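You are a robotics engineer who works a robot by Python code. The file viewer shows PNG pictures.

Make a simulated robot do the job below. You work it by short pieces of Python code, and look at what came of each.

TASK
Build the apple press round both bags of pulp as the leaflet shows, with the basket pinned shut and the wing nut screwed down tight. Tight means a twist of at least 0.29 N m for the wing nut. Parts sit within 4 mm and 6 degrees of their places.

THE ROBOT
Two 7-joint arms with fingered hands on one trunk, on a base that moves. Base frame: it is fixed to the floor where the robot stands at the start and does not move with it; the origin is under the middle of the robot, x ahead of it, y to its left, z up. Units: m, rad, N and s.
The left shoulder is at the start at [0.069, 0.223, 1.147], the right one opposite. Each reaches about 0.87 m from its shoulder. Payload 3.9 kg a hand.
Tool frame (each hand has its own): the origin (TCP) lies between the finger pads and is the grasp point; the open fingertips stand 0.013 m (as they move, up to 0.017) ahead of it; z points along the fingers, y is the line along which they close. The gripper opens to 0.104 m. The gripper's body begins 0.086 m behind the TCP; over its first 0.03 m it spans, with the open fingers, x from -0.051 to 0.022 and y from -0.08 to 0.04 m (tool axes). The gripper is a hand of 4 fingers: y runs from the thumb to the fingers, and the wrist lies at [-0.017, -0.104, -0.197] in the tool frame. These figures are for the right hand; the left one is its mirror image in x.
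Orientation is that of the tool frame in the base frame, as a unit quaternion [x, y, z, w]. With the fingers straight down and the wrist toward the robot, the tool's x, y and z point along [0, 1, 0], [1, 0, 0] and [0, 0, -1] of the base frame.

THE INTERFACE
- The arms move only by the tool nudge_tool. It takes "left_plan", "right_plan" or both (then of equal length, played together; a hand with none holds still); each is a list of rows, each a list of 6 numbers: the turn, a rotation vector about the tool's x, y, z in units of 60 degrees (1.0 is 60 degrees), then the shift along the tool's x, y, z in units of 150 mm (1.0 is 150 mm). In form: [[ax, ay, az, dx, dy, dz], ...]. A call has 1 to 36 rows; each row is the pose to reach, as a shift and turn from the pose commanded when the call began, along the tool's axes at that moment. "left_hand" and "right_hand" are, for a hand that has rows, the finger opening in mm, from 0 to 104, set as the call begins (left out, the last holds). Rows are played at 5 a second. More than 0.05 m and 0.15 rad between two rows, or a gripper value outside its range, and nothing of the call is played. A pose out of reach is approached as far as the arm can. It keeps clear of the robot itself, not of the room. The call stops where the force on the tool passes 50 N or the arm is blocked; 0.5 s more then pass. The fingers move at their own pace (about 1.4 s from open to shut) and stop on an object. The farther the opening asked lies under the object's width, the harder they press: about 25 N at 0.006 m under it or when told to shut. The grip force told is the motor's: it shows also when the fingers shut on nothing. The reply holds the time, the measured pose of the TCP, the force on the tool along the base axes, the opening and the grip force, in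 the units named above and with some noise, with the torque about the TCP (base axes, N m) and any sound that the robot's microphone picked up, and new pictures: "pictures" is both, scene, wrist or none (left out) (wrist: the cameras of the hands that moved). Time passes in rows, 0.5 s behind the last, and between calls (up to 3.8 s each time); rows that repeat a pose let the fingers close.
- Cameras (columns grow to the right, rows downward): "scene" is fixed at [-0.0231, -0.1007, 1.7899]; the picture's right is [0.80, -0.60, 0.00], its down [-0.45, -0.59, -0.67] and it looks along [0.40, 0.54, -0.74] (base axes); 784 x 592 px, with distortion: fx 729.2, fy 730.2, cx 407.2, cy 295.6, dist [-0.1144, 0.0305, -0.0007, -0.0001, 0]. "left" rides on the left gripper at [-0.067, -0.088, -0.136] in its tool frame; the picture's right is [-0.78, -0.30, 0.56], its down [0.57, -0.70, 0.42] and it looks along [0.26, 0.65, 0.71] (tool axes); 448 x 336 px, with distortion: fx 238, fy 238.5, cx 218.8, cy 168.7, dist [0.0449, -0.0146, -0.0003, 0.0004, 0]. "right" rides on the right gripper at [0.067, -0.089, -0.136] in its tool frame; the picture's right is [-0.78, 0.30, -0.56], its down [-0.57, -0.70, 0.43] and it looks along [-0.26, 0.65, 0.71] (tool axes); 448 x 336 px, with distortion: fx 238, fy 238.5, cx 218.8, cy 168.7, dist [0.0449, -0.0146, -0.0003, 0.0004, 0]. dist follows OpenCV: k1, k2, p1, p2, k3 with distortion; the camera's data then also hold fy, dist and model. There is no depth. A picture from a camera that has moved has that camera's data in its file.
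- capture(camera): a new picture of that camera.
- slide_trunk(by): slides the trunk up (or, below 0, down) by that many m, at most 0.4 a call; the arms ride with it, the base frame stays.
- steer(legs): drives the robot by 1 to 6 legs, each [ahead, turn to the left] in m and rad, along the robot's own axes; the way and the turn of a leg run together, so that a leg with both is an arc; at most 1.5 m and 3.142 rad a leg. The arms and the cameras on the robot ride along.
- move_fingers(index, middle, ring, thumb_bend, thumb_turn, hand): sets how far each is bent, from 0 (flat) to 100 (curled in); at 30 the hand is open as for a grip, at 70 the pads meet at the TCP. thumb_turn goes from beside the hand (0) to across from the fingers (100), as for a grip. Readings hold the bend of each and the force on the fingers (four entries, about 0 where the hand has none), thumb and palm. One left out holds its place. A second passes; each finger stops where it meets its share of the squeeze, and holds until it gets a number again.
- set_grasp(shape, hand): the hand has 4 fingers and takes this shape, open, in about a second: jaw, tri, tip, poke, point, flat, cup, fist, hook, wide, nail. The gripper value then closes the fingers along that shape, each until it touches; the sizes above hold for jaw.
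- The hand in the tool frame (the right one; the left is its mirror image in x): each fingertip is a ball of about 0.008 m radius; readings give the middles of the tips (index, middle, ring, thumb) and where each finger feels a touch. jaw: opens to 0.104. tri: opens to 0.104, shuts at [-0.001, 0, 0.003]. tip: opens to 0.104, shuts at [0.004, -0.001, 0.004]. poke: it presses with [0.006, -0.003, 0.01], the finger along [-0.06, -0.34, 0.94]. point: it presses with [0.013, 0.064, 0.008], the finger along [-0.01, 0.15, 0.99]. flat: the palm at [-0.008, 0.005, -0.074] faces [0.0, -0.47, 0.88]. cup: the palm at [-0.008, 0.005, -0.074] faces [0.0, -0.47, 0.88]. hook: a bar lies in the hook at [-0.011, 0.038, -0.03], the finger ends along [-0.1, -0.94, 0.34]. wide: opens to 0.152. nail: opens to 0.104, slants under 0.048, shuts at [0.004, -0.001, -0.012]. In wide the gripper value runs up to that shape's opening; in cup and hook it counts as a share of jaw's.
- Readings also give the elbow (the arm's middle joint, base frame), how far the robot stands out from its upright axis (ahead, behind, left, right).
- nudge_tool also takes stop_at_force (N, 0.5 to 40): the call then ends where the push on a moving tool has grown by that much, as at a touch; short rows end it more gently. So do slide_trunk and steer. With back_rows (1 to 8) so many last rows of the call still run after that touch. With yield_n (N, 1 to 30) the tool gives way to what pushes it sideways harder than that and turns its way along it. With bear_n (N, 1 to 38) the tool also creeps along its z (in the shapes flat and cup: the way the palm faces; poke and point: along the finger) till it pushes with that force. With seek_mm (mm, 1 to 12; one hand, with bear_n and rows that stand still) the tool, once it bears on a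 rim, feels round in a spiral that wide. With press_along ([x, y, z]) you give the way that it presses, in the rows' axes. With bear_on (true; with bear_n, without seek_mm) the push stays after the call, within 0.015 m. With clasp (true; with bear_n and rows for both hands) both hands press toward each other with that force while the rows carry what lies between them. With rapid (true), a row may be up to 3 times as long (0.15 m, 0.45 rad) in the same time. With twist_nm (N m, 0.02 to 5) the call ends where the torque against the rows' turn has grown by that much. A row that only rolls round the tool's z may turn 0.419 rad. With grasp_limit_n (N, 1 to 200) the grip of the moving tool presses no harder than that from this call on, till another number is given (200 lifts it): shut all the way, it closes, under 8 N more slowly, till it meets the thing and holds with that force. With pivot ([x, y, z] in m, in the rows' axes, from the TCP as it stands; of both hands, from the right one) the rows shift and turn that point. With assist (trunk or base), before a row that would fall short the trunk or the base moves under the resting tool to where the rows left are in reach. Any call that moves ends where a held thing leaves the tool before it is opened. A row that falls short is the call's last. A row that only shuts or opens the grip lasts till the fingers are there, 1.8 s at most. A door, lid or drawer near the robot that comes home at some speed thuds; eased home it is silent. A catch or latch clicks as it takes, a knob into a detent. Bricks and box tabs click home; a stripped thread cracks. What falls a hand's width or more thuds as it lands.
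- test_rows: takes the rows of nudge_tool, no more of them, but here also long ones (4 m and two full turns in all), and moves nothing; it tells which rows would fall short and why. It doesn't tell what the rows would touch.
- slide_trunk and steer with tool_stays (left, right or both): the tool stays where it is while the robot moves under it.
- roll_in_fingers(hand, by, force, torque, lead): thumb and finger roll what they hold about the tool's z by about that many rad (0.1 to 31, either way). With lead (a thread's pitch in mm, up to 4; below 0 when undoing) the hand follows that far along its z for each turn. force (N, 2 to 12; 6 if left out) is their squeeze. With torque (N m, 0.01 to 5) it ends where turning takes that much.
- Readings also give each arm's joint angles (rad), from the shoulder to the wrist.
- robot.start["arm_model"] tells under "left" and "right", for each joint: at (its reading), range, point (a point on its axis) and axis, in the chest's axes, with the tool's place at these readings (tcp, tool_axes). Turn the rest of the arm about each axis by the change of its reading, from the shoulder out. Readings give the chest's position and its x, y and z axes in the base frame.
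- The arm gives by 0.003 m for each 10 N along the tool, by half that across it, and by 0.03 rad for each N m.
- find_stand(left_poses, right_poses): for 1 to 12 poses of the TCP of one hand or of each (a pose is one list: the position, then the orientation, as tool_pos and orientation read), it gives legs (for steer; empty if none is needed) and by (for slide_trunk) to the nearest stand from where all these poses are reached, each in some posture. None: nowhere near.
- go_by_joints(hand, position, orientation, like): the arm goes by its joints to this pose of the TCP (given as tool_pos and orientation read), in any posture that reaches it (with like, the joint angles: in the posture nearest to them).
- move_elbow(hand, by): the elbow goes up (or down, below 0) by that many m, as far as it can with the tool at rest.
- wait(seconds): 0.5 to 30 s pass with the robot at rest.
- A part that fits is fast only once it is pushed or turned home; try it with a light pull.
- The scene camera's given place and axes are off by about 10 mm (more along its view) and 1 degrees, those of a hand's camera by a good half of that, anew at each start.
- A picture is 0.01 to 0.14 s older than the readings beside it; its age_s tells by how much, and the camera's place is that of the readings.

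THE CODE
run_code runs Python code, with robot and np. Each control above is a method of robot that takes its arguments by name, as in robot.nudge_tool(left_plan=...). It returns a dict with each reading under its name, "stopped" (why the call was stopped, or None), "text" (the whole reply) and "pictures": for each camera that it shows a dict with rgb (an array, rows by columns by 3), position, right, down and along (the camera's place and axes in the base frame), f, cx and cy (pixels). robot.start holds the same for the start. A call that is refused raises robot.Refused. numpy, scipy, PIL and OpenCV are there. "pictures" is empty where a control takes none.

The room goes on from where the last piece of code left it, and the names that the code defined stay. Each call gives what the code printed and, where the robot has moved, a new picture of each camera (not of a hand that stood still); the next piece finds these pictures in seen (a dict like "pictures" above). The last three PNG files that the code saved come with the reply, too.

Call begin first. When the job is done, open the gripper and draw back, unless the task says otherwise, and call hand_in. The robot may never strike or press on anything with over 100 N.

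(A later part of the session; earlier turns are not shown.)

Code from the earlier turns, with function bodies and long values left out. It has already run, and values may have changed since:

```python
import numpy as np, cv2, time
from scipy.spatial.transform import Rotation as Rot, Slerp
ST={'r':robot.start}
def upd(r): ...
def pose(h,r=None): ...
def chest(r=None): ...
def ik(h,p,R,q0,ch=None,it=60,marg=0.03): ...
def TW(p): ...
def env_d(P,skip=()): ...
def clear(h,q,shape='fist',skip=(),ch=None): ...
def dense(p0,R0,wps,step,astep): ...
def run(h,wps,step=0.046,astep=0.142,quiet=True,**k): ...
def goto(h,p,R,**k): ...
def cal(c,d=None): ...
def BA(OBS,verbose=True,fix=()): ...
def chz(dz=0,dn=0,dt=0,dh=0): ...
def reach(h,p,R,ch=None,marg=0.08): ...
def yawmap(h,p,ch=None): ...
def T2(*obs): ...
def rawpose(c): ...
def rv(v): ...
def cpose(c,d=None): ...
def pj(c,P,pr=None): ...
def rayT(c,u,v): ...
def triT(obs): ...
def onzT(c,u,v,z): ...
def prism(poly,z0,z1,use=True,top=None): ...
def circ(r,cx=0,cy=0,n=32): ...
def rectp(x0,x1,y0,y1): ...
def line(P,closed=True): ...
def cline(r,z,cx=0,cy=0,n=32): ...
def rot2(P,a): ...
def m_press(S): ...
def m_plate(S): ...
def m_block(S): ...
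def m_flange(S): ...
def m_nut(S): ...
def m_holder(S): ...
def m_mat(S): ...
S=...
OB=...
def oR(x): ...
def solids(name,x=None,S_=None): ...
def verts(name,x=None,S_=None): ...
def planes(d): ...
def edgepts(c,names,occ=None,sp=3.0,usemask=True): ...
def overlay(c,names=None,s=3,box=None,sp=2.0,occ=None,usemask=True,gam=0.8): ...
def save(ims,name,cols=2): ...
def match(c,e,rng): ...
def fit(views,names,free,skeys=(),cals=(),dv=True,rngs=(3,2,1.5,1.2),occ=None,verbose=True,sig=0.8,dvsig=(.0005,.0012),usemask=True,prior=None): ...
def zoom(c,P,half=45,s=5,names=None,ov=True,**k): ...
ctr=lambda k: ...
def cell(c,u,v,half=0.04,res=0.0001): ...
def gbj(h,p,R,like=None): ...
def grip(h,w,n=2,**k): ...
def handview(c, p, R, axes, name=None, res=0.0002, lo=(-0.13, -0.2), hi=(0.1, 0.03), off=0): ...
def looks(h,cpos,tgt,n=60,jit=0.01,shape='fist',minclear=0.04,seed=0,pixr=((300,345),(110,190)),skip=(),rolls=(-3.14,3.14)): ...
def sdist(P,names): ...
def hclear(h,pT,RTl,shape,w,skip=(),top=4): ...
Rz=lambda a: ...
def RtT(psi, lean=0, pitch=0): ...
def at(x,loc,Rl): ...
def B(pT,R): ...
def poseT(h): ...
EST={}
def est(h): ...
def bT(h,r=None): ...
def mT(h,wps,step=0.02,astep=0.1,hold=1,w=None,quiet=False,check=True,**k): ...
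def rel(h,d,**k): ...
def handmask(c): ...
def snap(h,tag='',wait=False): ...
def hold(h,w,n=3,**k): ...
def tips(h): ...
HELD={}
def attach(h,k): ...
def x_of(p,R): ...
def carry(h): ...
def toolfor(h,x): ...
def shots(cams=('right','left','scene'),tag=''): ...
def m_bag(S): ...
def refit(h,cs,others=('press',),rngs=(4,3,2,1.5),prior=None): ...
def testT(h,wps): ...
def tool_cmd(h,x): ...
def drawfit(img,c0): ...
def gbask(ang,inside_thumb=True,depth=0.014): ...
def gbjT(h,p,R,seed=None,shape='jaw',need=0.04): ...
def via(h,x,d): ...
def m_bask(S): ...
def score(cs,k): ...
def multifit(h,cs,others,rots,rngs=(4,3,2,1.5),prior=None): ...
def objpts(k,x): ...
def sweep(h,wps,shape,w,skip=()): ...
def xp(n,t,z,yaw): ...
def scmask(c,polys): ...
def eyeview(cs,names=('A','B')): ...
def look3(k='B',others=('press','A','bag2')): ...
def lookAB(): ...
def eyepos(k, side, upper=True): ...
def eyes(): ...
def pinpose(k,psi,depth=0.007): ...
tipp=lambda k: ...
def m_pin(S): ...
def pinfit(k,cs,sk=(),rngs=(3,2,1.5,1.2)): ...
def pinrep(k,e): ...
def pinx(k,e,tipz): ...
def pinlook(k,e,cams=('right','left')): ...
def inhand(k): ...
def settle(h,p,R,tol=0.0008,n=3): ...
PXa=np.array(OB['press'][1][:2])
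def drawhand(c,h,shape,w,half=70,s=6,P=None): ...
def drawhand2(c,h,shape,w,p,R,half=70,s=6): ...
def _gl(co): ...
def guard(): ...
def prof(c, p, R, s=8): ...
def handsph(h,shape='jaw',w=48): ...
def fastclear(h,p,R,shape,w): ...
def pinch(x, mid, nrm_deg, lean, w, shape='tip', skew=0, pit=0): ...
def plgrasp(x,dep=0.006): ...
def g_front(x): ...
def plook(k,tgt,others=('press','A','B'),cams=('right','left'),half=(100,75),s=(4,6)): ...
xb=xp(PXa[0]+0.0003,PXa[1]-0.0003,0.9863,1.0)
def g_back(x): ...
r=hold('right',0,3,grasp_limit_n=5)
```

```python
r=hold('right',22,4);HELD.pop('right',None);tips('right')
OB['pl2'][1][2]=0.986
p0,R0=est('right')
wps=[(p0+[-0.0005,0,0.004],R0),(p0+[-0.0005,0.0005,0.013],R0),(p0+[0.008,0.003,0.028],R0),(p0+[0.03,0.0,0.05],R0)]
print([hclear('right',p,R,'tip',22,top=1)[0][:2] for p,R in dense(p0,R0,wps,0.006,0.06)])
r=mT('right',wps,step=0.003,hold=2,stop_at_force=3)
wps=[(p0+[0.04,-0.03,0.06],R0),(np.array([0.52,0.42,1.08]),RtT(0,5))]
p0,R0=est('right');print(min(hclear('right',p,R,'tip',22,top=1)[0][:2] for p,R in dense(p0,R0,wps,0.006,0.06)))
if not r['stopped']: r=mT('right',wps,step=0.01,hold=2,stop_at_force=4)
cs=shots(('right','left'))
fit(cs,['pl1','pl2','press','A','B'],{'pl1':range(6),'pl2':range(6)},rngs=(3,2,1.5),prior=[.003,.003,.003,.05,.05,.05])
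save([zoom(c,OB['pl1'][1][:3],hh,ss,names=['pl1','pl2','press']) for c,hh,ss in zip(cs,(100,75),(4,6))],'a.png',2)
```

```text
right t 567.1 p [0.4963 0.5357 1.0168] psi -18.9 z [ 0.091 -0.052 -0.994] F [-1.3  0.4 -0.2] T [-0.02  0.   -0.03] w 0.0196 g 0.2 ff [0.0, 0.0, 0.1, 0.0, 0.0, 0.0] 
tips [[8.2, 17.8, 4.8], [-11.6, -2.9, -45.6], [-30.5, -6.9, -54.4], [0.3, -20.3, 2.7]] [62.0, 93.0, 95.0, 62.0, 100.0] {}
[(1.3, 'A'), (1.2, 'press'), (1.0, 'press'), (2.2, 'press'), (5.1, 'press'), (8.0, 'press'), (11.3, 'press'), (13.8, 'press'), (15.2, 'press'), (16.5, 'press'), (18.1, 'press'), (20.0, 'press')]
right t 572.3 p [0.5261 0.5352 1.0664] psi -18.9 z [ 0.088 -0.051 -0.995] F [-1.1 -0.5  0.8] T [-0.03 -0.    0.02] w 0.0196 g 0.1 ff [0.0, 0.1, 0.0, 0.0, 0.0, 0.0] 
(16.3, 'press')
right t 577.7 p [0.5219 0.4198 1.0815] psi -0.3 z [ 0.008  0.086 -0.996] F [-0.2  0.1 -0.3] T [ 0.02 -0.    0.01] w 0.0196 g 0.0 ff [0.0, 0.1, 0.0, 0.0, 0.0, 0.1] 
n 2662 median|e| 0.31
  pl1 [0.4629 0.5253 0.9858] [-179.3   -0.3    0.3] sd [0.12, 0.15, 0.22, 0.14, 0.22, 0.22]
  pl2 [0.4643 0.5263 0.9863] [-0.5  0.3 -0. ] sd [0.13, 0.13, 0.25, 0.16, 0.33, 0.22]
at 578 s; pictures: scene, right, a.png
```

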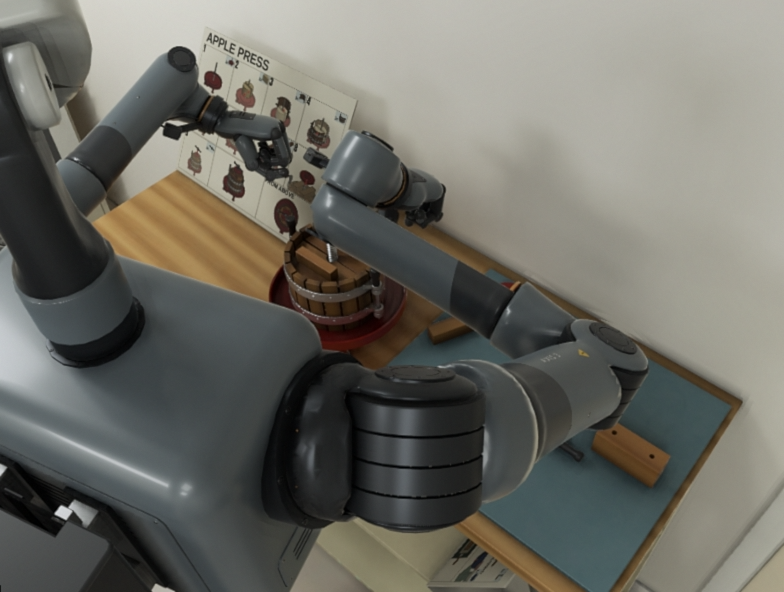

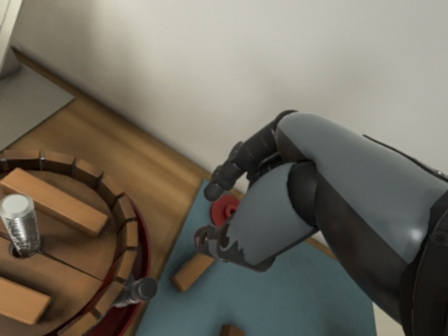

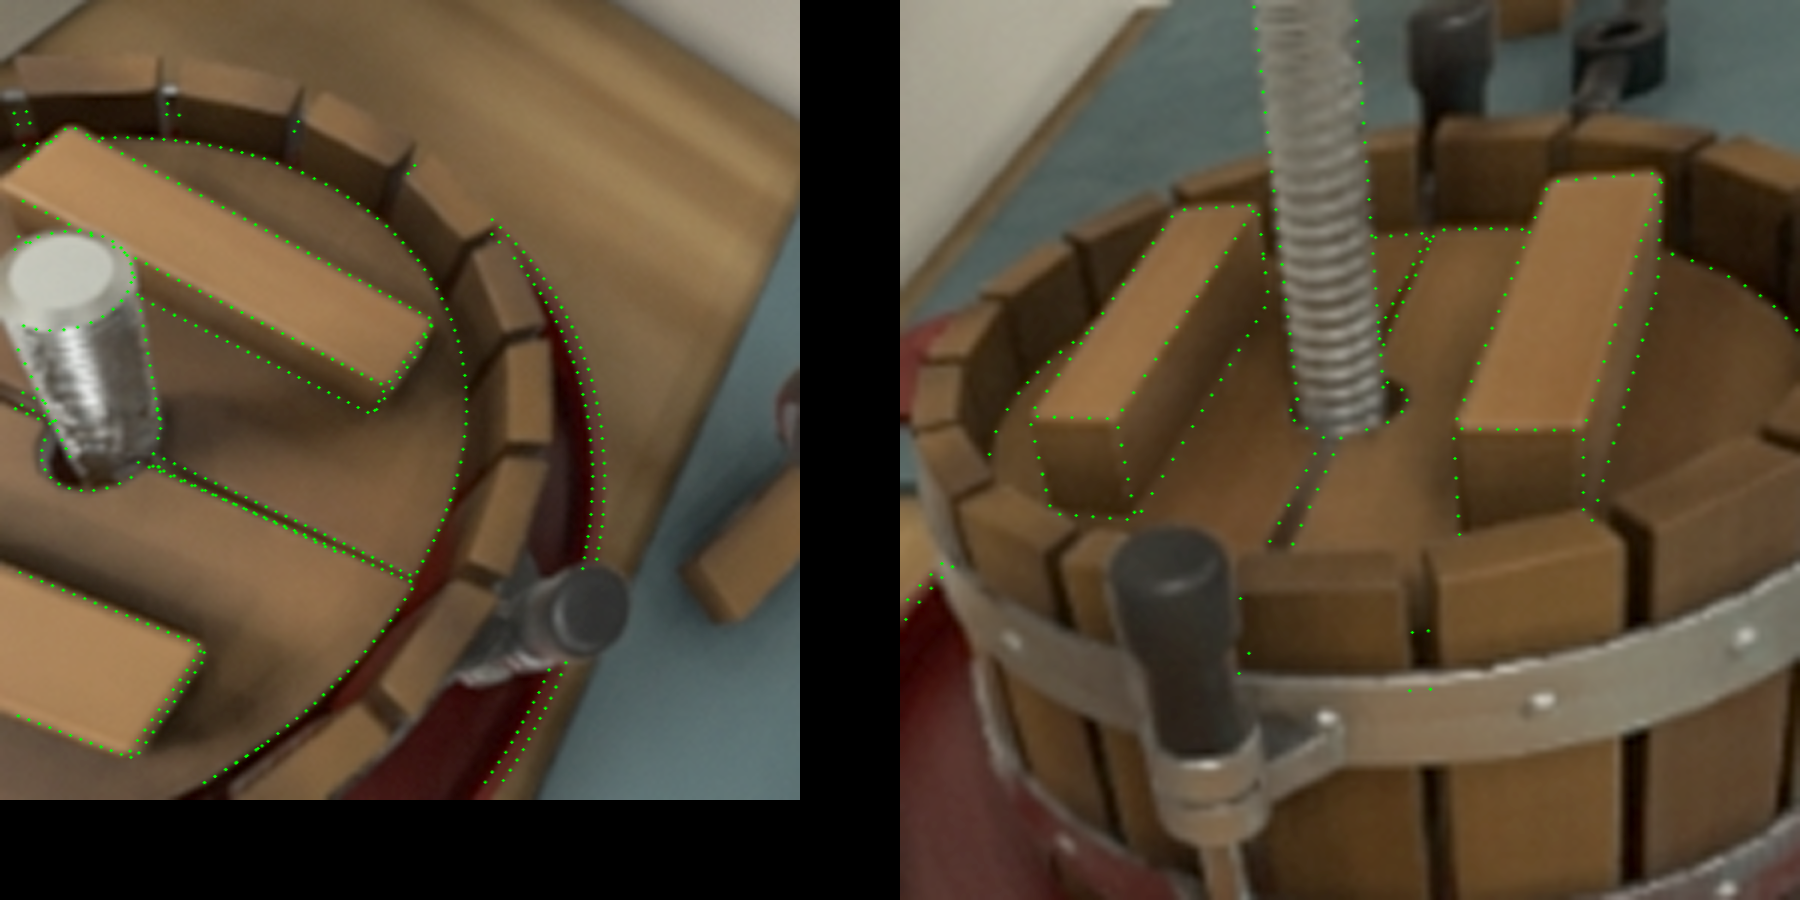

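```python
zc=0.9861+S['cH']
xL=xp(PXa[0],PXa[1]+0.0232,zc,180);xR=xp(PXa[0],PXa[1]-0.0232,zc,0)
def g_blk(x,nd=0,lean=10): return pinch(x,[0,0,S['kH']-0.008],nd,lean,98,'tip',0,0)
for nm,x,nd,sk in(('k1',OB['k1'][1],0,'k1'),('k1',OB['k1'][1],180,'k1'),('k2',OB['k2'][1],0,'k2'),('k2',OB['k2'][1],180,'k2'),('L',xL,0,''),('R',xR,0,'')):
  for lean in(0,12):
    p,R=g_blk(x,nd,lean);print(nm,nd,lean,p,np.degrees(np.arctan2(*R.as_matrix()[1::-1,1])).round(1),[c_[:2] for c_ in hclear('right',p,R,'tip',108,skip=(sk,),top=3)])
    for dz in ((0,0.17) if sk else (0,0.05)): print('    ',dz,reach('right',*B(p+[0,0,dz],R)))
```

```text
k1 0 0 [0.5563 0.3409 0.8888] -31.0 [(0.9, 'A'), (1.7, 'fl'), (6.2, 'mat')]
     0 [ 0.5651  0.3483 -1.0415  1.4335  0.0424 -1.648   1.9051]
     0.17 [ 1.038   0.7036 -1.2418  1.8813  0.6535 -1.8917  2.1413]
k1 0 12 [0.5561 0.3404 0.8875] -31.1 [(1.7, 'fl'), (6.2, 'mat'), (12.2, 'pin2')]
     0 [ 0.4141  0.3918 -0.9618  1.5475 -0.106  -1.4806  1.9724]
     0.17 [ 0.6205  0.5376 -0.8879  1.931   0.1584 -1.8687  1.9188]
k1 180 0 [0.5617 0.3523 0.8888] 149.0 [(2.3, 'fl'), (6.2, 'mat'), (28.6, 'wall')]
     0 [ 0.9863  0.3066 -0.8833  0.7118  1.609  -1.5285 -1.8781]
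     0.17 [ 1.0053  0.5563 -0.7153  1.2485  1.6983 -1.7466 -1.4911]
k1 180 12 [0.5619 0.3528 0.8875] 148.9 [(2.5, 'fl'), (6.2, 'mat'), (11.0, 'wall')]
     0 None
     0.17 [ 1.1316  0.418  -0.7698  0.9758  1.6682 -1.8876 -1.4591]
k2 0 0 [0.4474 0.2609 0.889 ] -8.4 [(6.4, 'mat'), (42.7, 'nut'), (72.9, 'k1')]
     0 [ 0.1636  0.6919 -1.0561  2.0007 -0.1916 -1.4937  1.6607]
     0.17 [ 0.4084  0.8352 -0.9538  2.4167  0.1488 -1.9004  1.6382]
k2 0 12 [0.4474 0.2603 0.8876] -8.4 [(6.4, 'mat'), (33.7, 'nut'), (75.7, 'k1')]
     0 [-0.0202  0.7074 -0.9114  2.0397 -0.2529 -1.234   1.6796]
     0.17 [ 0.0271  0.5782 -0.68    2.4318 -0.1084 -1.7013  1.3595]
k2 180 0 [0.4479 0.2735 0.889 ] 171.6 [(6.4, 'mat'), (62.7, 'k1'), (69.2, 'nut')]
     0 [ 0.6575  0.6576 -0.9246  1.5391  1.5532 -1.65   -1.8402]
     0.17 [ 0.7314  0.7789 -0.6598  1.8486  1.7863 -1.9004 -1.5414]
k2 180 12 [0.4479 0.274  0.8876] 171.6 [(6.4, 'mat'), (52.4, 'k1'), (64.6, 'pin2')]
     0 [ 0.7413  0.5525 -0.996   1.4128  1.5095 -1.7622 -1.7127]
     0.17 [ 0.9067  0.7669 -0.8622  1.7499  1.8439 -1.9239 -1.4291]
L 0 0 [0.465  0.5544 1.0387] 174.3 [(12.1, 'B'), (12.2, 'pl1'), (12.7, 'A')]
     0 None
     0.05 None
L 0 12 [0.465  0.5549 1.0373] 174.3 [(12.1, 'B'), (12.2, 'pl1'), (12.8, 'A')]
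     0 None
     0.05 None
R 0 0 [0.4651 0.4954 1.0387] -5.7 [(12.0, 'A'), (12.6, 'pl1'), (12.8, 'B')]
     0 [ 0.8795  0.2004 -1.1622  1.6523  0.2331 -1.8558  1.7311]
     0.05 [ 1.0837  0.3017 -1.2151  1.7551  0.4872 -1.9027  1.8528]
R 0 12 [0.4651 0.4948 1.0373] -5.7 [(12.0, 'A'), (12.6, 'pl1'), (13.0, 'B')]
     0 [ 0.7444  0.2738 -1.1127  1.7809  0.1256 -1.7076  1.7862]
     0.05 [ 0.8339  0.2908 -1.0716  1.8531  0.2199 -1.8072  1.7862]
at 578 s; pictures: none, as the robot has not moved
```

```python
cp,cR=chest();print(TW(cp),ST['r'].get('base_pos'),[k for k in ST['r'] if 'base' in k or 'stand' in k])
def chturn(dh,dz=0,fw=0):
    cp,cR=chest();b=np.array([-0.064,0.246,0]);Rz=Rot.from_rotvec([0,0,np.radians(dh)]).as_matrix();hd=0.528+np.radians(dh)
    return b+Rz@(cp-b)+[fw*np.cos(hd),fw*np.sin(hd),dz],Rz@cR
for dh in(0,6,12,18):
  for dz in(0,0.05):
    ch=chturn(dh,dz);out=[]
    for nm,x,nd,lean,dzs in(('L',xL,0,0,(0,0.05)),('L',xL,0,-10,(0,0.05)),('R',xR,0,12,(0,0.05)),('k2',OB['k2'][1],180,0,(0,0.17)),('k1',OB['k1'][1],0,12,(0,0.17))):
        p,R=g_blk(x,nd,lean);out.append(nm+''.join('x' if reach('right',*B(p+[0,0,d],R),ch) is None else 'o' for d in dzs))
    ym=''.join('.' if reach('right',*B(np.array([*PXa,1.075]),RtT(ps)),ch) is None else 'o' for ps in range(-90,271,15))
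    print(dh,dz,out,ym)
```

```text
[-0.0118  0.254   1.3458] None ['stands out']
0 0 ['Lxx', 'Loo', 'Roo', 'k2oo', 'k1oo'] ooooooooooooooooooo.....o
0 0.05 ['Lxx', 'Lxo', 'Roo', 'k2oo', 'k1oo'] .ooooooooooooooooo.......
6 0 ['Loo', 'Loo', 'Roo', 'k2oo', 'k1oo'] ooooooooooooooooooooooo.o
6 0.05 ['Lxo', 'Loo', 'Roo', 'k2oo', 'k1oo'] oooooooooooooooooooo....o
12 0 ['Loo', 'Loo', 'Roo', 'k2oo', 'k1oo'] ooooooooooooooooooooooooo
12 0.05 ['Loo', 'Loo', 'Roo', 'k2oo', 'k1oo'] ...ooooooooooooooooooooo.
18 0 ['Loo', 'Loo', 'Roo', 'k2oo', 'k1oo'] oo.oooooooooooooooooooooo
18 0.05 ['Loo', 'Loo', 'Roo', 'k2oo', 'k1oo'] oo.oooooooooooooooooooooo
at 578 s; pictures: none, as the robot has not moved
```

```python
print(ST['r']['stands out'])
ch=chturn(12);ql,e=ik('left',*pose('left'),np.array(ST['r']['left_joint angles']),ch,marg=0.05);print(ql,e,clear('left',ql,ch=ch))
qr,e2=ik('right',*pose('right'),np.array(ST['r']['right_joint angles']),ch,marg=0.05);print(qr,e2,clear('right',qr,'jaw',ch=ch))
print([l for l in ST['r']['text'].split('\n') if 'stand' in l or 'base' in l][:5])
```

```text
[0.7, 0.243, 0.467, 0.386]
[ 1.022   0.4149 -0.3623  0.681   1.6648 -1.4618 -1.079 ] 3.580632020904736e-05 (np.float64(0.06677817885378315), 'leaf')
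[ 0.6738  0.8145 -0.9253  2.1391  0.3722 -1.7568  1.7   ] 1.702373861283619e-06 (np.float64(0.049147782392024136), 'tray')
['stands out: [0.7, 0.243, 0.467, 0.386]']
at 578 s; pictures: none, as the robot has not moved
```

```python
r=upd(robot.steer(legs=[[0,np.radians(12)]],tool_stays='both'));EST.clear()
print(r['stopped'],r['text'][:900]);bT('right');bT('left')
cs=shots(('right','left'))
fit(cs,['pl1','pl2','press','A','B'],{},rngs=(5,3,2,1.5),dvsig=(.003,.01))
print([c['dv'].round(4) for c in cs])
save([overlay(c,names=['pl1','pl2','press','A','B'],s=2) for c in cs],'a.png',2)
```

```text
None time: 581.2
left_tool_pos: [0.3584, 0.7746, 1.0413]
left_orientation: [0.856, 0.465, -0.062, 0.216]
left_ft_force: [0.1, -0.1, 0.4]
left_ft_torque: [0.0, -0.01, 0.03]
left_width: 0.0001
left_grasp_force: 0.0
left_shape: fist
left_bend: [99.0, 100.0, 100.0, 85.0, 84.0]
left_finger forces: [0.0, 0.0, 0.1, 0.1, 0.0, 0.1]
left_fingertips: [[-0.0078, -0.0048, -0.0553], [0.0117, -0.0069, -0.0554], [0.029, -0.0105, -0.0611], [-0.0208, 0.0162, -0.0179]]
left_joint angles: [1.016, 0.407, -0.332, 0.682, 1.639, -1.477, -1.082]
left_elbow: [0.0065, 0.6837, 1.2388]
right_tool_pos: [0.4228, 0.5186, 1.0813]
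right_orientation: [0.631, 0.774, 0.028, -0.032]
right_ft_force: [0.5, 0.1, 0.7]
right_ft_torque: [-0.03, -0.02, -0.03]
right_width: 0.0196
right_grasp_force: 0.1
right_shape: tip
right_bend: [62.0, 93.0, 95.0, 62.0, 100.0]
right_finger forces: [0.1, 0.0, 0.1, 0.0, 0.0, 0.1]
right_fingertips: [[0.00
right t 581.2 p [0.5214 0.4194 1.0813] psi -0.4 z [ 0.004  0.085 -0.996] F [ 0.5 -0.   0.7] T [-0.03 -0.01 -0.03] w 0.0196 g 0.1 ff [0.1, 0.0, 0.1, 0.0, 0.0, 0.1] 
left t 581.2 p [0.5116 0.6832 1.0413] psi -41.9 z [ 0.004 -0.438 -0.899] F [ 0.1 -0.1  0.4] T [-0.   -0.01  0.03] w 0.0001 g 0.0 ff [0.0, 0.0, 0.1, 0.1, 0.0, 0.1] 
n 2661 median|e| 0.3
[array([-0.001 , -0.001 , -0.0007, -0.0004,  0.0012, -0.0054]), array([ 0.0001, -0.    ,  0.    ,  0.0005,  0.0029, -0.0006])]
at 582 s; pictures: scene, a.png
```

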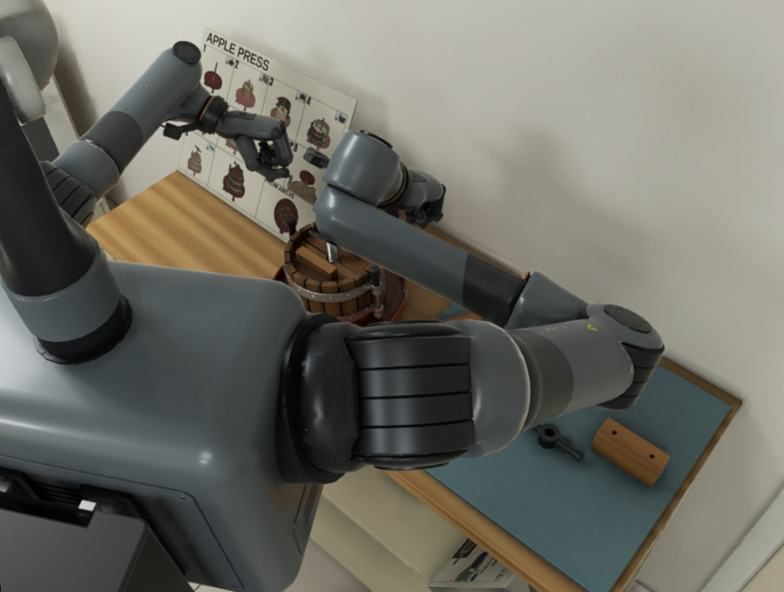

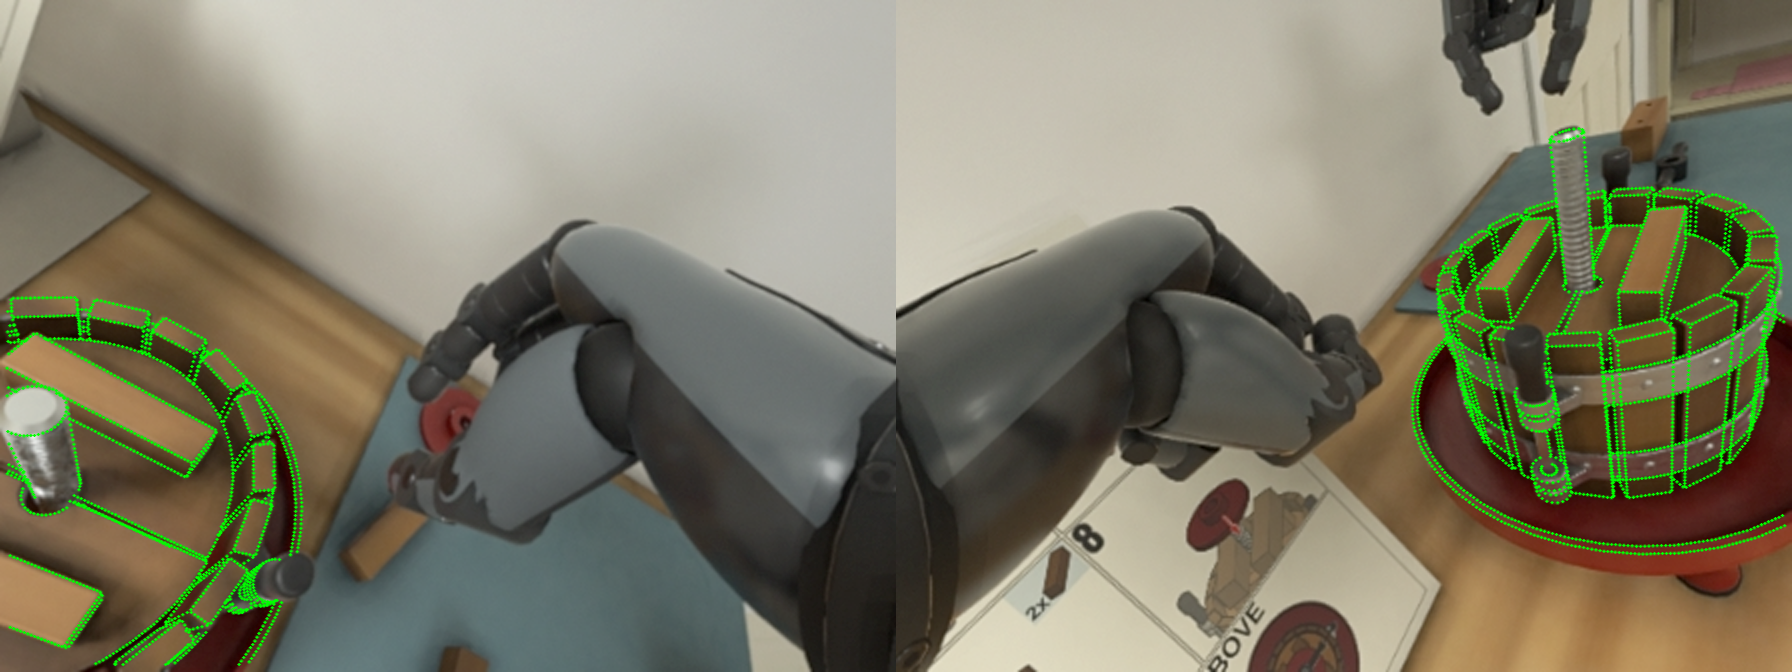

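```python
pg,Rg=g_blk(OB['k2'][1],180,3);p0,R0=est('right')
w1=[(np.array([0.48,0.31,1.06]),RtT(20,3)),(np.array([0.455,0.28,1.03]),RtT(90,3))]
w2=[(pg+[0,0,0.11],Rg),(pg+[0,0,0.045],Rg)]
print(min(hclear('right',p,R,'tip',104)[0] for p,R in dense(p0,R0,w1+w2,0.01,0.06)))
r=mT('right',w1,step=0.025,hold=1)
r=mT('right',w2,step=0.02,hold=3,w=104);tips('right');print(r['right_joint angles'])
cs=shots(('right',))
fit(cs[:1],['k2','mat'],{'k2':(0,1,3)},rngs=(3,2,1.5))
save([zoom(cs[0],OB['k2'][1][:3],110,4,names=['k2','mat'])],'a.png');guard()
```

```text
(28.7, 'k2', [12.0, 59.0, 4.0])
right t 585.6 p [0.4539 0.2805 1.0294] psi 89.9 z [-0.054  0.006 -0.999] F [-0.5 -0.3 -0.2] T [-0.01 -0.01  0.  ] w 0.0196 g 0.0 ff [0.0, 0.0, 0.0, 0.1, 0.1, 0.1] 
right t 590.0 p [0.4462 0.2738 0.9327] psi 171.5 z [-0.016 -0.05  -0.999] F [-0.6  0.2  0.5] T [-0.05  0.    0.04] w 0.0989 g 0.2 ff [0.0, 0.0, 0.0, 0.0, 0.0, 0.1] 
tips [[12.1, 57.8, 3.1], [-11.6, -2.9, -45.6], [-30.9, -6.6, -53.3], [-0.9, -59.7, 0.8]] [32.0, 93.0, 95.0, 30.0, 98.0] {}
[0.597, 1.054, -0.913, 1.836, 1.766, -1.525, -1.696]
n 137 median|e| 0.18
  k2 [0.4499 0.2688 0.8701] [-2.5  0.   0. ] sd [0.61, 0.59, 0.2]
at 591 s; pictures: scene, right, a.png
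```

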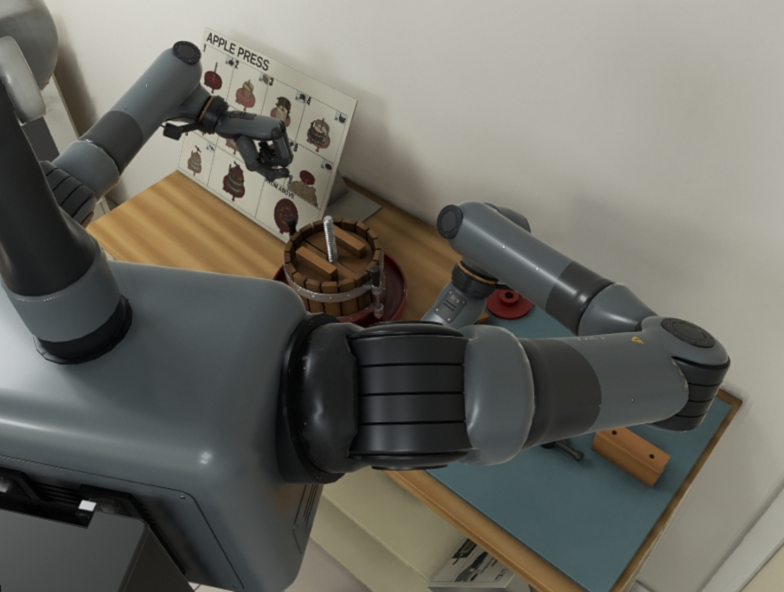

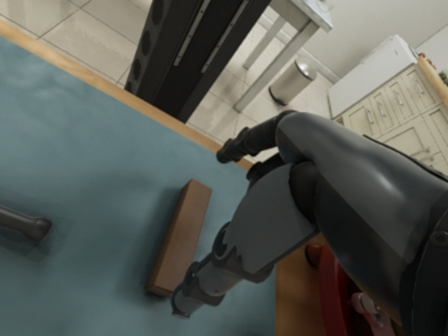

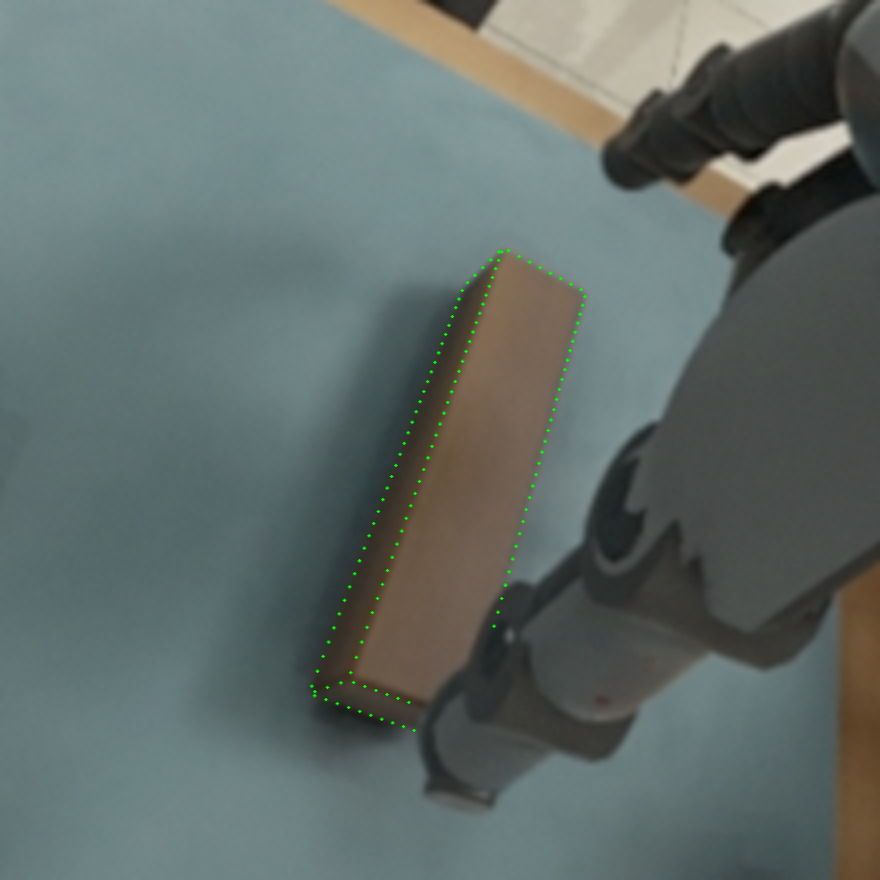

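```python
r=upd(robot.move_fingers(index=24,thumb_bend=24,hand='right'));tips('right');print(r['right_width'],r['right_shape'])
pg,Rg=g_blk(OB['k2'][1],180,3);print(pg)
r=mT('right',[(pg+[0,0,0.022],Rg)],step=0.008,hold=3);tips('right')
cs=shots(('right',))
fit(cs[:1],['k2','mat'],{'k2':(0,1,3)},rngs=(3,2,1.5))
p,R=poseT('right');T_=np.array(ST['r']['right_fingertips'])[[0,3]];Pt=p+R.apply(T_)
print('tips in block frame',((Pt-OB['k2'][1][:3])@oR(OB['k2'][1])*1e3).round(1))
save([zoom(cs[0],OB['k2'][1][:3],110,4,names=['k2','mat'])],'a.png')
```

```text
tips [[12.8, 65.3, -0.2], [-11.6, -2.9, -45.6], [-30.9, -6.6, -53.3], [-0.9, -65.3, -1.0]] [25.0, 93.0, 95.0, 24.0, 98.0] {}
0.1155 fingers
[0.4501 0.2753 0.8887]
right t 593.5 p [0.4488 0.2755 0.9102] psi 171.8 z [-0.015 -0.052 -0.999] F [-0.4 -0.7  0.6] T [-0.    0.03  0.02] w 0.1069 g 0.1 ff [0.0, 0.0, 0.0, 0.0, 0.1, 0.0] 
tips [[11.9, 56.0, 3.8], [-11.6, -2.9, -45.6], [-30.9, -6.6, -53.3], [-0.9, -65.3, -1.0]] [32.0, 93.0, 95.0, 24.0, 98.0] {}
n 138 median|e| 0.09
  k2 [0.4493 0.2679 0.8701] [-2.9  0.   0. ] sd [0.62, 0.58, 0.19]
tips in block frame [[-55.1   0.1  36.5]
 [ 64.2   2.5  40.6]]
at 594 s; pictures: scene, right, a.png
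```

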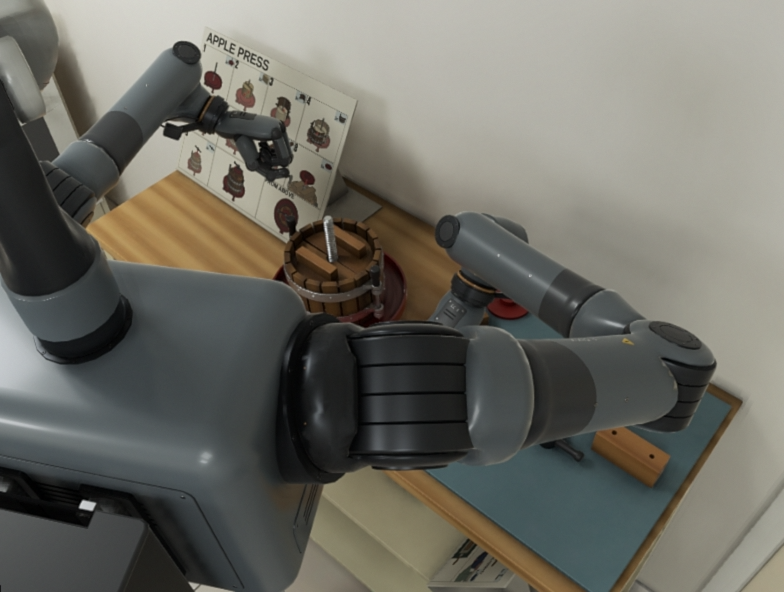

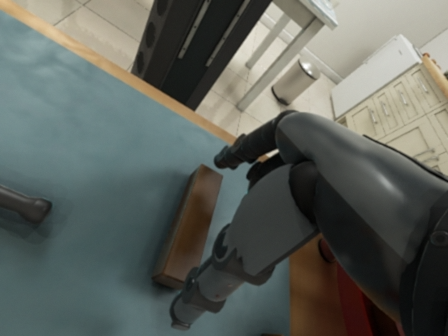

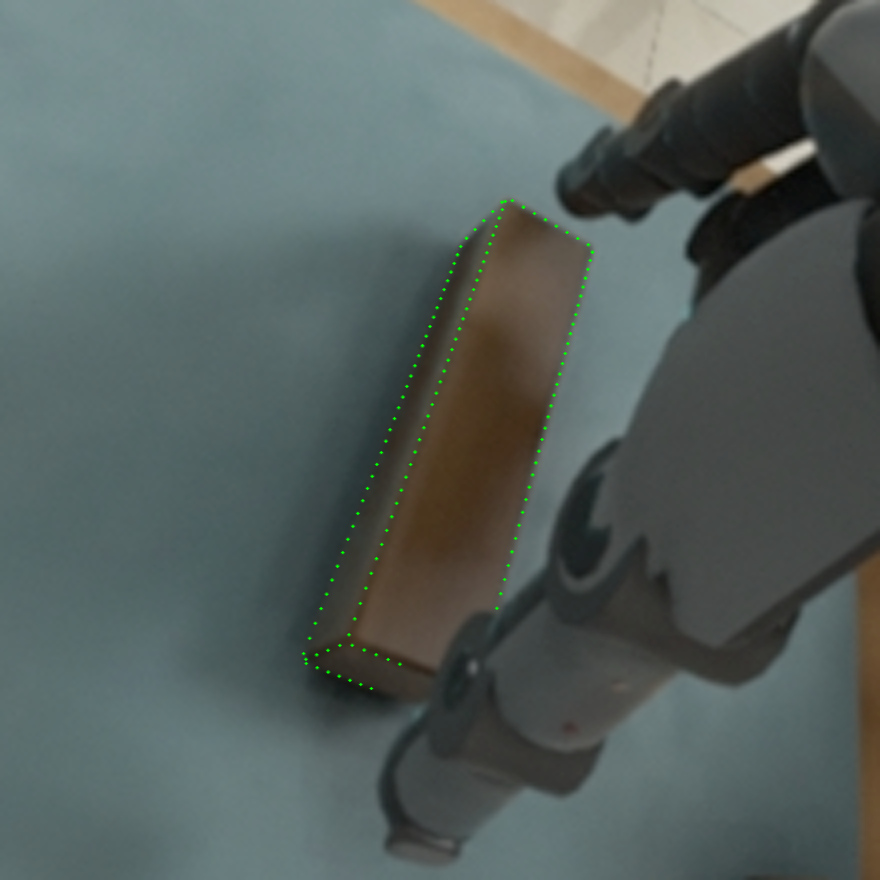

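```python
tips('right')
r=upd(robot.move_fingers(index=22,thumb_bend=24,hand='right'));tips('right')
for i in range(2):
    r=upd(robot.wait(seconds=0.7));tips('right')
r=hold('right',None,2,quiet=True);tips('right');print(r['text'])
```

```text
tips [[12.2, 53.2, 4.7], [-11.6, -2.9, -45.6], [-30.9, -6.6, -53.3], [-0.9, -65.3, -1.0]] [34.0, 93.0, 95.0, 24.0, 98.0] {}
tips [[11.5, 48.9, 5.9], [-11.6, -2.9, -45.6], [-30.9, -6.6, -53.3], [-0.9, -65.3, -1.0]] [36.0, 93.0, 95.0, 25.0, 98.0] {}
tips [[10.9, 48.3, 5.9], [-11.6, -2.9, -45.6], [-30.9, -6.6, -53.3], [-0.9, -65.3, -1.0]] [36.0, 93.0, 95.0, 26.0, 98.0] {}
tips [[11.5, 46.4, 5.4], [-11.6, -2.9, -45.6], [-30.9, -6.6, -53.3], [-0.9, -65.3, -1.0]] [37.0, 93.0, 95.0, 26.0, 98.0] {}
tips [[11.5, 46.4, 5.4], [-11.6, -2.9, -45.6], [-30.9, -6.6, -53.3], [-0.9, -65.3, -1.0]] [36.0, 93.0, 95.0, 26.0, 98.0] {}
time: 597.6
left_tool_pos: [0.3584, 0.7745, 1.0414]
left_orientation: [0.856, 0.466, -0.062, 0.216]
left_ft_force: [0.0, -0.4, -0.1]
left_mean force: [-0.24, 0.17, 0.04]
left_ft_torque: [0.01, -0.02, 0.01]
left_width: 0.0001
left_grasp_force: 0.1
left_shape: fist
left_bend: [99.0, 100.0, 100.0, 85.0, 84.0]
left_finger forces: [0.0, 0.0, 0.0, 0.0, 0.0, 0.0]
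left_fingertips: [[-0.0078, -0.0048, -0.0553], [0.0117, -0.0069, -0.0554], [0.029, -0.0105, -0.0611], [-0.0208, 0.0162, -0.0179]]
left_joint angles: [1.016, 0.407, -0.332, 0.682, 1.639, -1.477, -1.082]
left_elbow: [0.0048, 0.6871, 1.2414]
right_tool_pos: [0.3817, 0.3629, 0.9102]
right_orientation: [0.73, -0.683, 0.017, 0.02]
right_ft_force: [0.5, 0.1, -0.1]
right_mean force: [-0.03, -0.36, -0.31]
right_ft_torque: [0.03, -0.01, 0.01]
right_width: 0.0987
right_grasp_force: 0.1
right_shape: fingers
right_bend: [36.0, 93.0, 95.0, 26.0, 98.0]
right_finger forces: [0.0, 0.0, 0.0, 0.0, 0.0, 0.1]
right_fingertips: [[0.0115, 0.0464, 0.0054], [-0.0116, -0.0029, -0.0456], [-0.0309, -0.0066, -0.0533], [-0.0009, -0.0653, -0.001]]
right_joint angles: [0.595, 1.005, -0.941, 1.766, 1.73, -1.515, -1.737]
right_elbow: [0.4004, 0.0766, 1.2203]
right joints allow a turn about the tool's z of: [4.189, -1.92]
trunk travel left (down, up): [-0.798, 0.142]
robot x, y, heading: [-0.0646, 0.2452, 0.738]
stands out: [0.74, 0.24, 0.349, 0.513]
chest position: [-0.0628, 0.2452, 1.3452]
chest axes: [[0.7384, 0.6743, -0.0002], [-0.6743, 0.7384, 0.0], [0.0002, 0.0001, 1.0]]
at 598 s; pictures: scene, right
```

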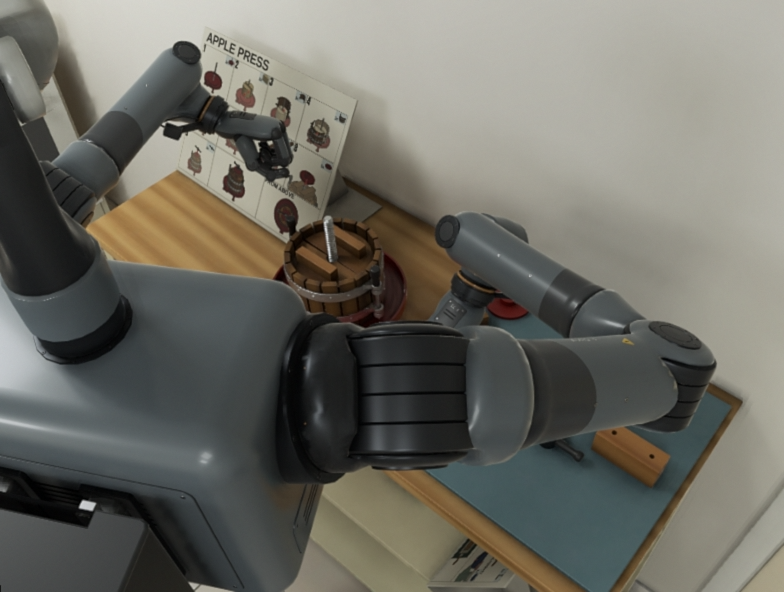

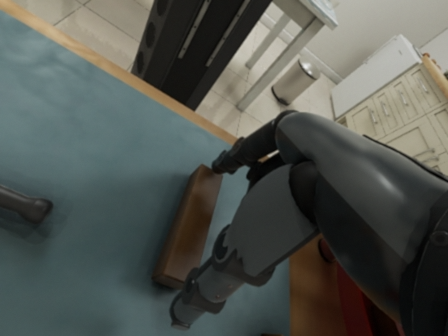

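```python
r=hold('right',104,3,grasp_limit_n=200,quiet=True);tips('right');print(r['right_shape'],r['right_width'])
upd(robot.set_grasp(shape='tip',hand='right'));tips('right')
r=hold('right',104,3,quiet=True);tips('right');print(r['right_shape'],r['right_width'])
r=upd(robot.move_fingers(index=24,thumb_bend=24,hand='right'));tips('right')
for i in range(3):
    r=upd(robot.wait(seconds=0.7));tips('right')
```

```text
tips [[12.3, 57.7, 3.3], [-11.6, -2.9, -45.6], [-30.9, -6.6, -53.3], [-0.3, -60.7, 1.6]] [31.0, 93.0, 95.0, 29.0, 98.0] {}
tip 0.1041
tips [[12.3, 57.7, 3.3], [-11.6, -2.9, -45.6], [-30.9, -6.6, -53.3], [-0.3, -60.7, 1.6]] [31.0, 93.0, 95.0, 29.0, 98.0] {}
tips [[12.3, 57.7, 3.3], [-11.6, -2.9, -45.6], [-30.9, -6.6, -53.3], [-0.3, -60.7, 1.6]] [31.0, 93.0, 95.0, 29.0, 98.0] {}
tip 0.1041
tips [[13.1, 62.8, 1.5], [-11.6, -2.9, -45.6], [-30.9, -6.6, -53.3], [-0.2, -65.0, -1.2]] [26.0, 93.0, 95.0, 9.0, 97.0] {}
tips [[13.1, 62.8, 1.5], [-11.6, -2.9, -45.6], [-30.9, -6.6, -53.3], [-0.2, -65.0, -1.2]] [26.0, 93.0, 95.0, 9.0, 97.0] {}
tips [[13.1, 62.8, 1.5], [-11.6, -2.9, -45.6], [-30.9, -6.6, -53.3], [-0.2, -65.0, -1.2]] [26.0, 93.0, 95.0, 9.0, 97.0] {}
tips [[13.1, 62.8, 1.5], [-11.6, -2.9, -45.6], [-30.9, -6.6, -53.3], [-0.2, -65.0, -1.2]] [26.0, 93.0, 95.0, 9.0, 97.0] {}
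at 603 s; pictures: scene, right
```

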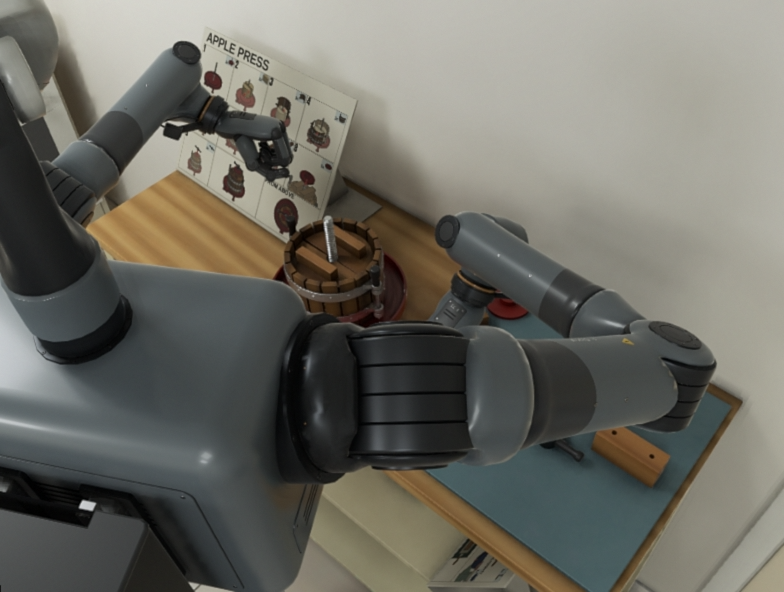

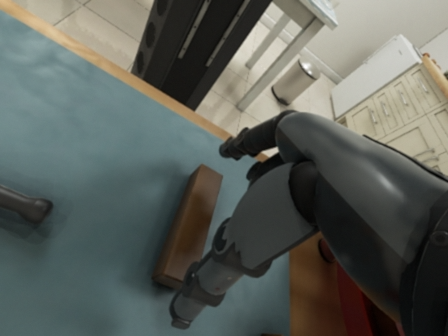

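```python
def tipsin(k,h='right',idx=(0,3)):
    p,R=poseT(h);Pt=p+R.apply(np.array(ST['r'][h+'_fingertips'])[list(idx)]);print('tips in',k,((Pt-OB[k][1][:3])@oR(OB[k][1])*1e3).round(1).tolist())
pg,Rg=g_blk(OB['k2'][1],180,3);pg=pg+[-0.001,-0.0007,-0.001]
r=mT('right',[(pg,Rg)],step=0.004,hold=2,stop_at_force=3);assert not r['stopped']
settle('right',pg,Rg);tipsin('k2')
r=hold('right',0,6,grasp_limit_n=14);tips('right');tipsin('k2')
attach('right','k2')
r=rel('right',[0,0,0.02],step=0.004,hold=3)
carry('right');cs=shots(('right',));print(OB['k2'][1])
refit('right',cs,others=('mat',),prior=[.003,.003,.002,.05,.1,.05])
save([zoom(cs[0],poseT('right')[0],125,4,names=['k2','mat'])],'a.png')
```

```text
right t 604.7 p [0.45   0.2742 0.8866] psi 171.5 z [-0.017 -0.053 -0.998] F [ 0.4  0.5 -0.4] T [ 0.03 -0.02 -0.02] w 0.1144 g 0.0 ff [0.0, 0.0, 0.0, 0.0, 0.1, 0.0] 
right t 606.8 p [0.4482 0.2728 0.8886] psi 171.5 z [-0.018 -0.051 -0.999] F [-0.2  1.   0.2] T [ 0.03  0.01 -0.02] w 0.1149 g 0.1 ff [0.0, 0.0, 0.0, 0.0, 0.0, 0.0] 
tips in k2 [[-66.7, -1.6, 19.6], [63.4, -1.3, 19.1]]
right t 608.6 p [0.4476 0.2716 0.8885] psi 171.3 z [-0.01  -0.053 -0.999] F [ 0.1 -0.   2.4] T [-0.06 -0.08 -0.03] w 0.0952 g 7.2 ff [8.5, 0.1, 0.0, 0.0, 8.5, 0.1] 
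tips [[11.6, 58.4, 3.4], [-11.4, -3.3, -51.6], [-29.5, -5.8, -60.1], [-0.9, -58.4, 1.8]] [31.0, 97.0, 99.0, 6.0, 98.0] {'right_touch': [[0.0117, 0.0521, -0.004], None, None, [0.0013, -0.0475, -0.0045]]}
tips in k2 [[-61.2, -2.3, 15.8], [56.3, -1.5, 16.5]]
right t 611.3 p [0.4466 0.272  0.9068] psi 171.5 z [-0.011 -0.051 -0.999] F [ 0.2  0.2 -0.4] T [-0.01 -0.06  0.01] w 0.0076 g 14.5 ff [0.0, 0.0, 0.1, 0.0, 0.0, 0.1] STOP: stopped in row 9 (right hand): the held thing left the tool; the commanded pose is now the measured one
    ['stopped in row 9 (right hand): the held thing left the tool; the commanded pose is now the measured one']
[ 0.4483  0.2684  0.8883 -0.048   0.0017  0.0012]
n 127 median|e| 0.22
  k2 [0.4468 0.2704 0.8893] [-2.4  7.5  4.4] sd [0.79, 0.85, 1.82, 0.46, 1.31, 1.02]
at 612 s; pictures: scene, right, a.png
```

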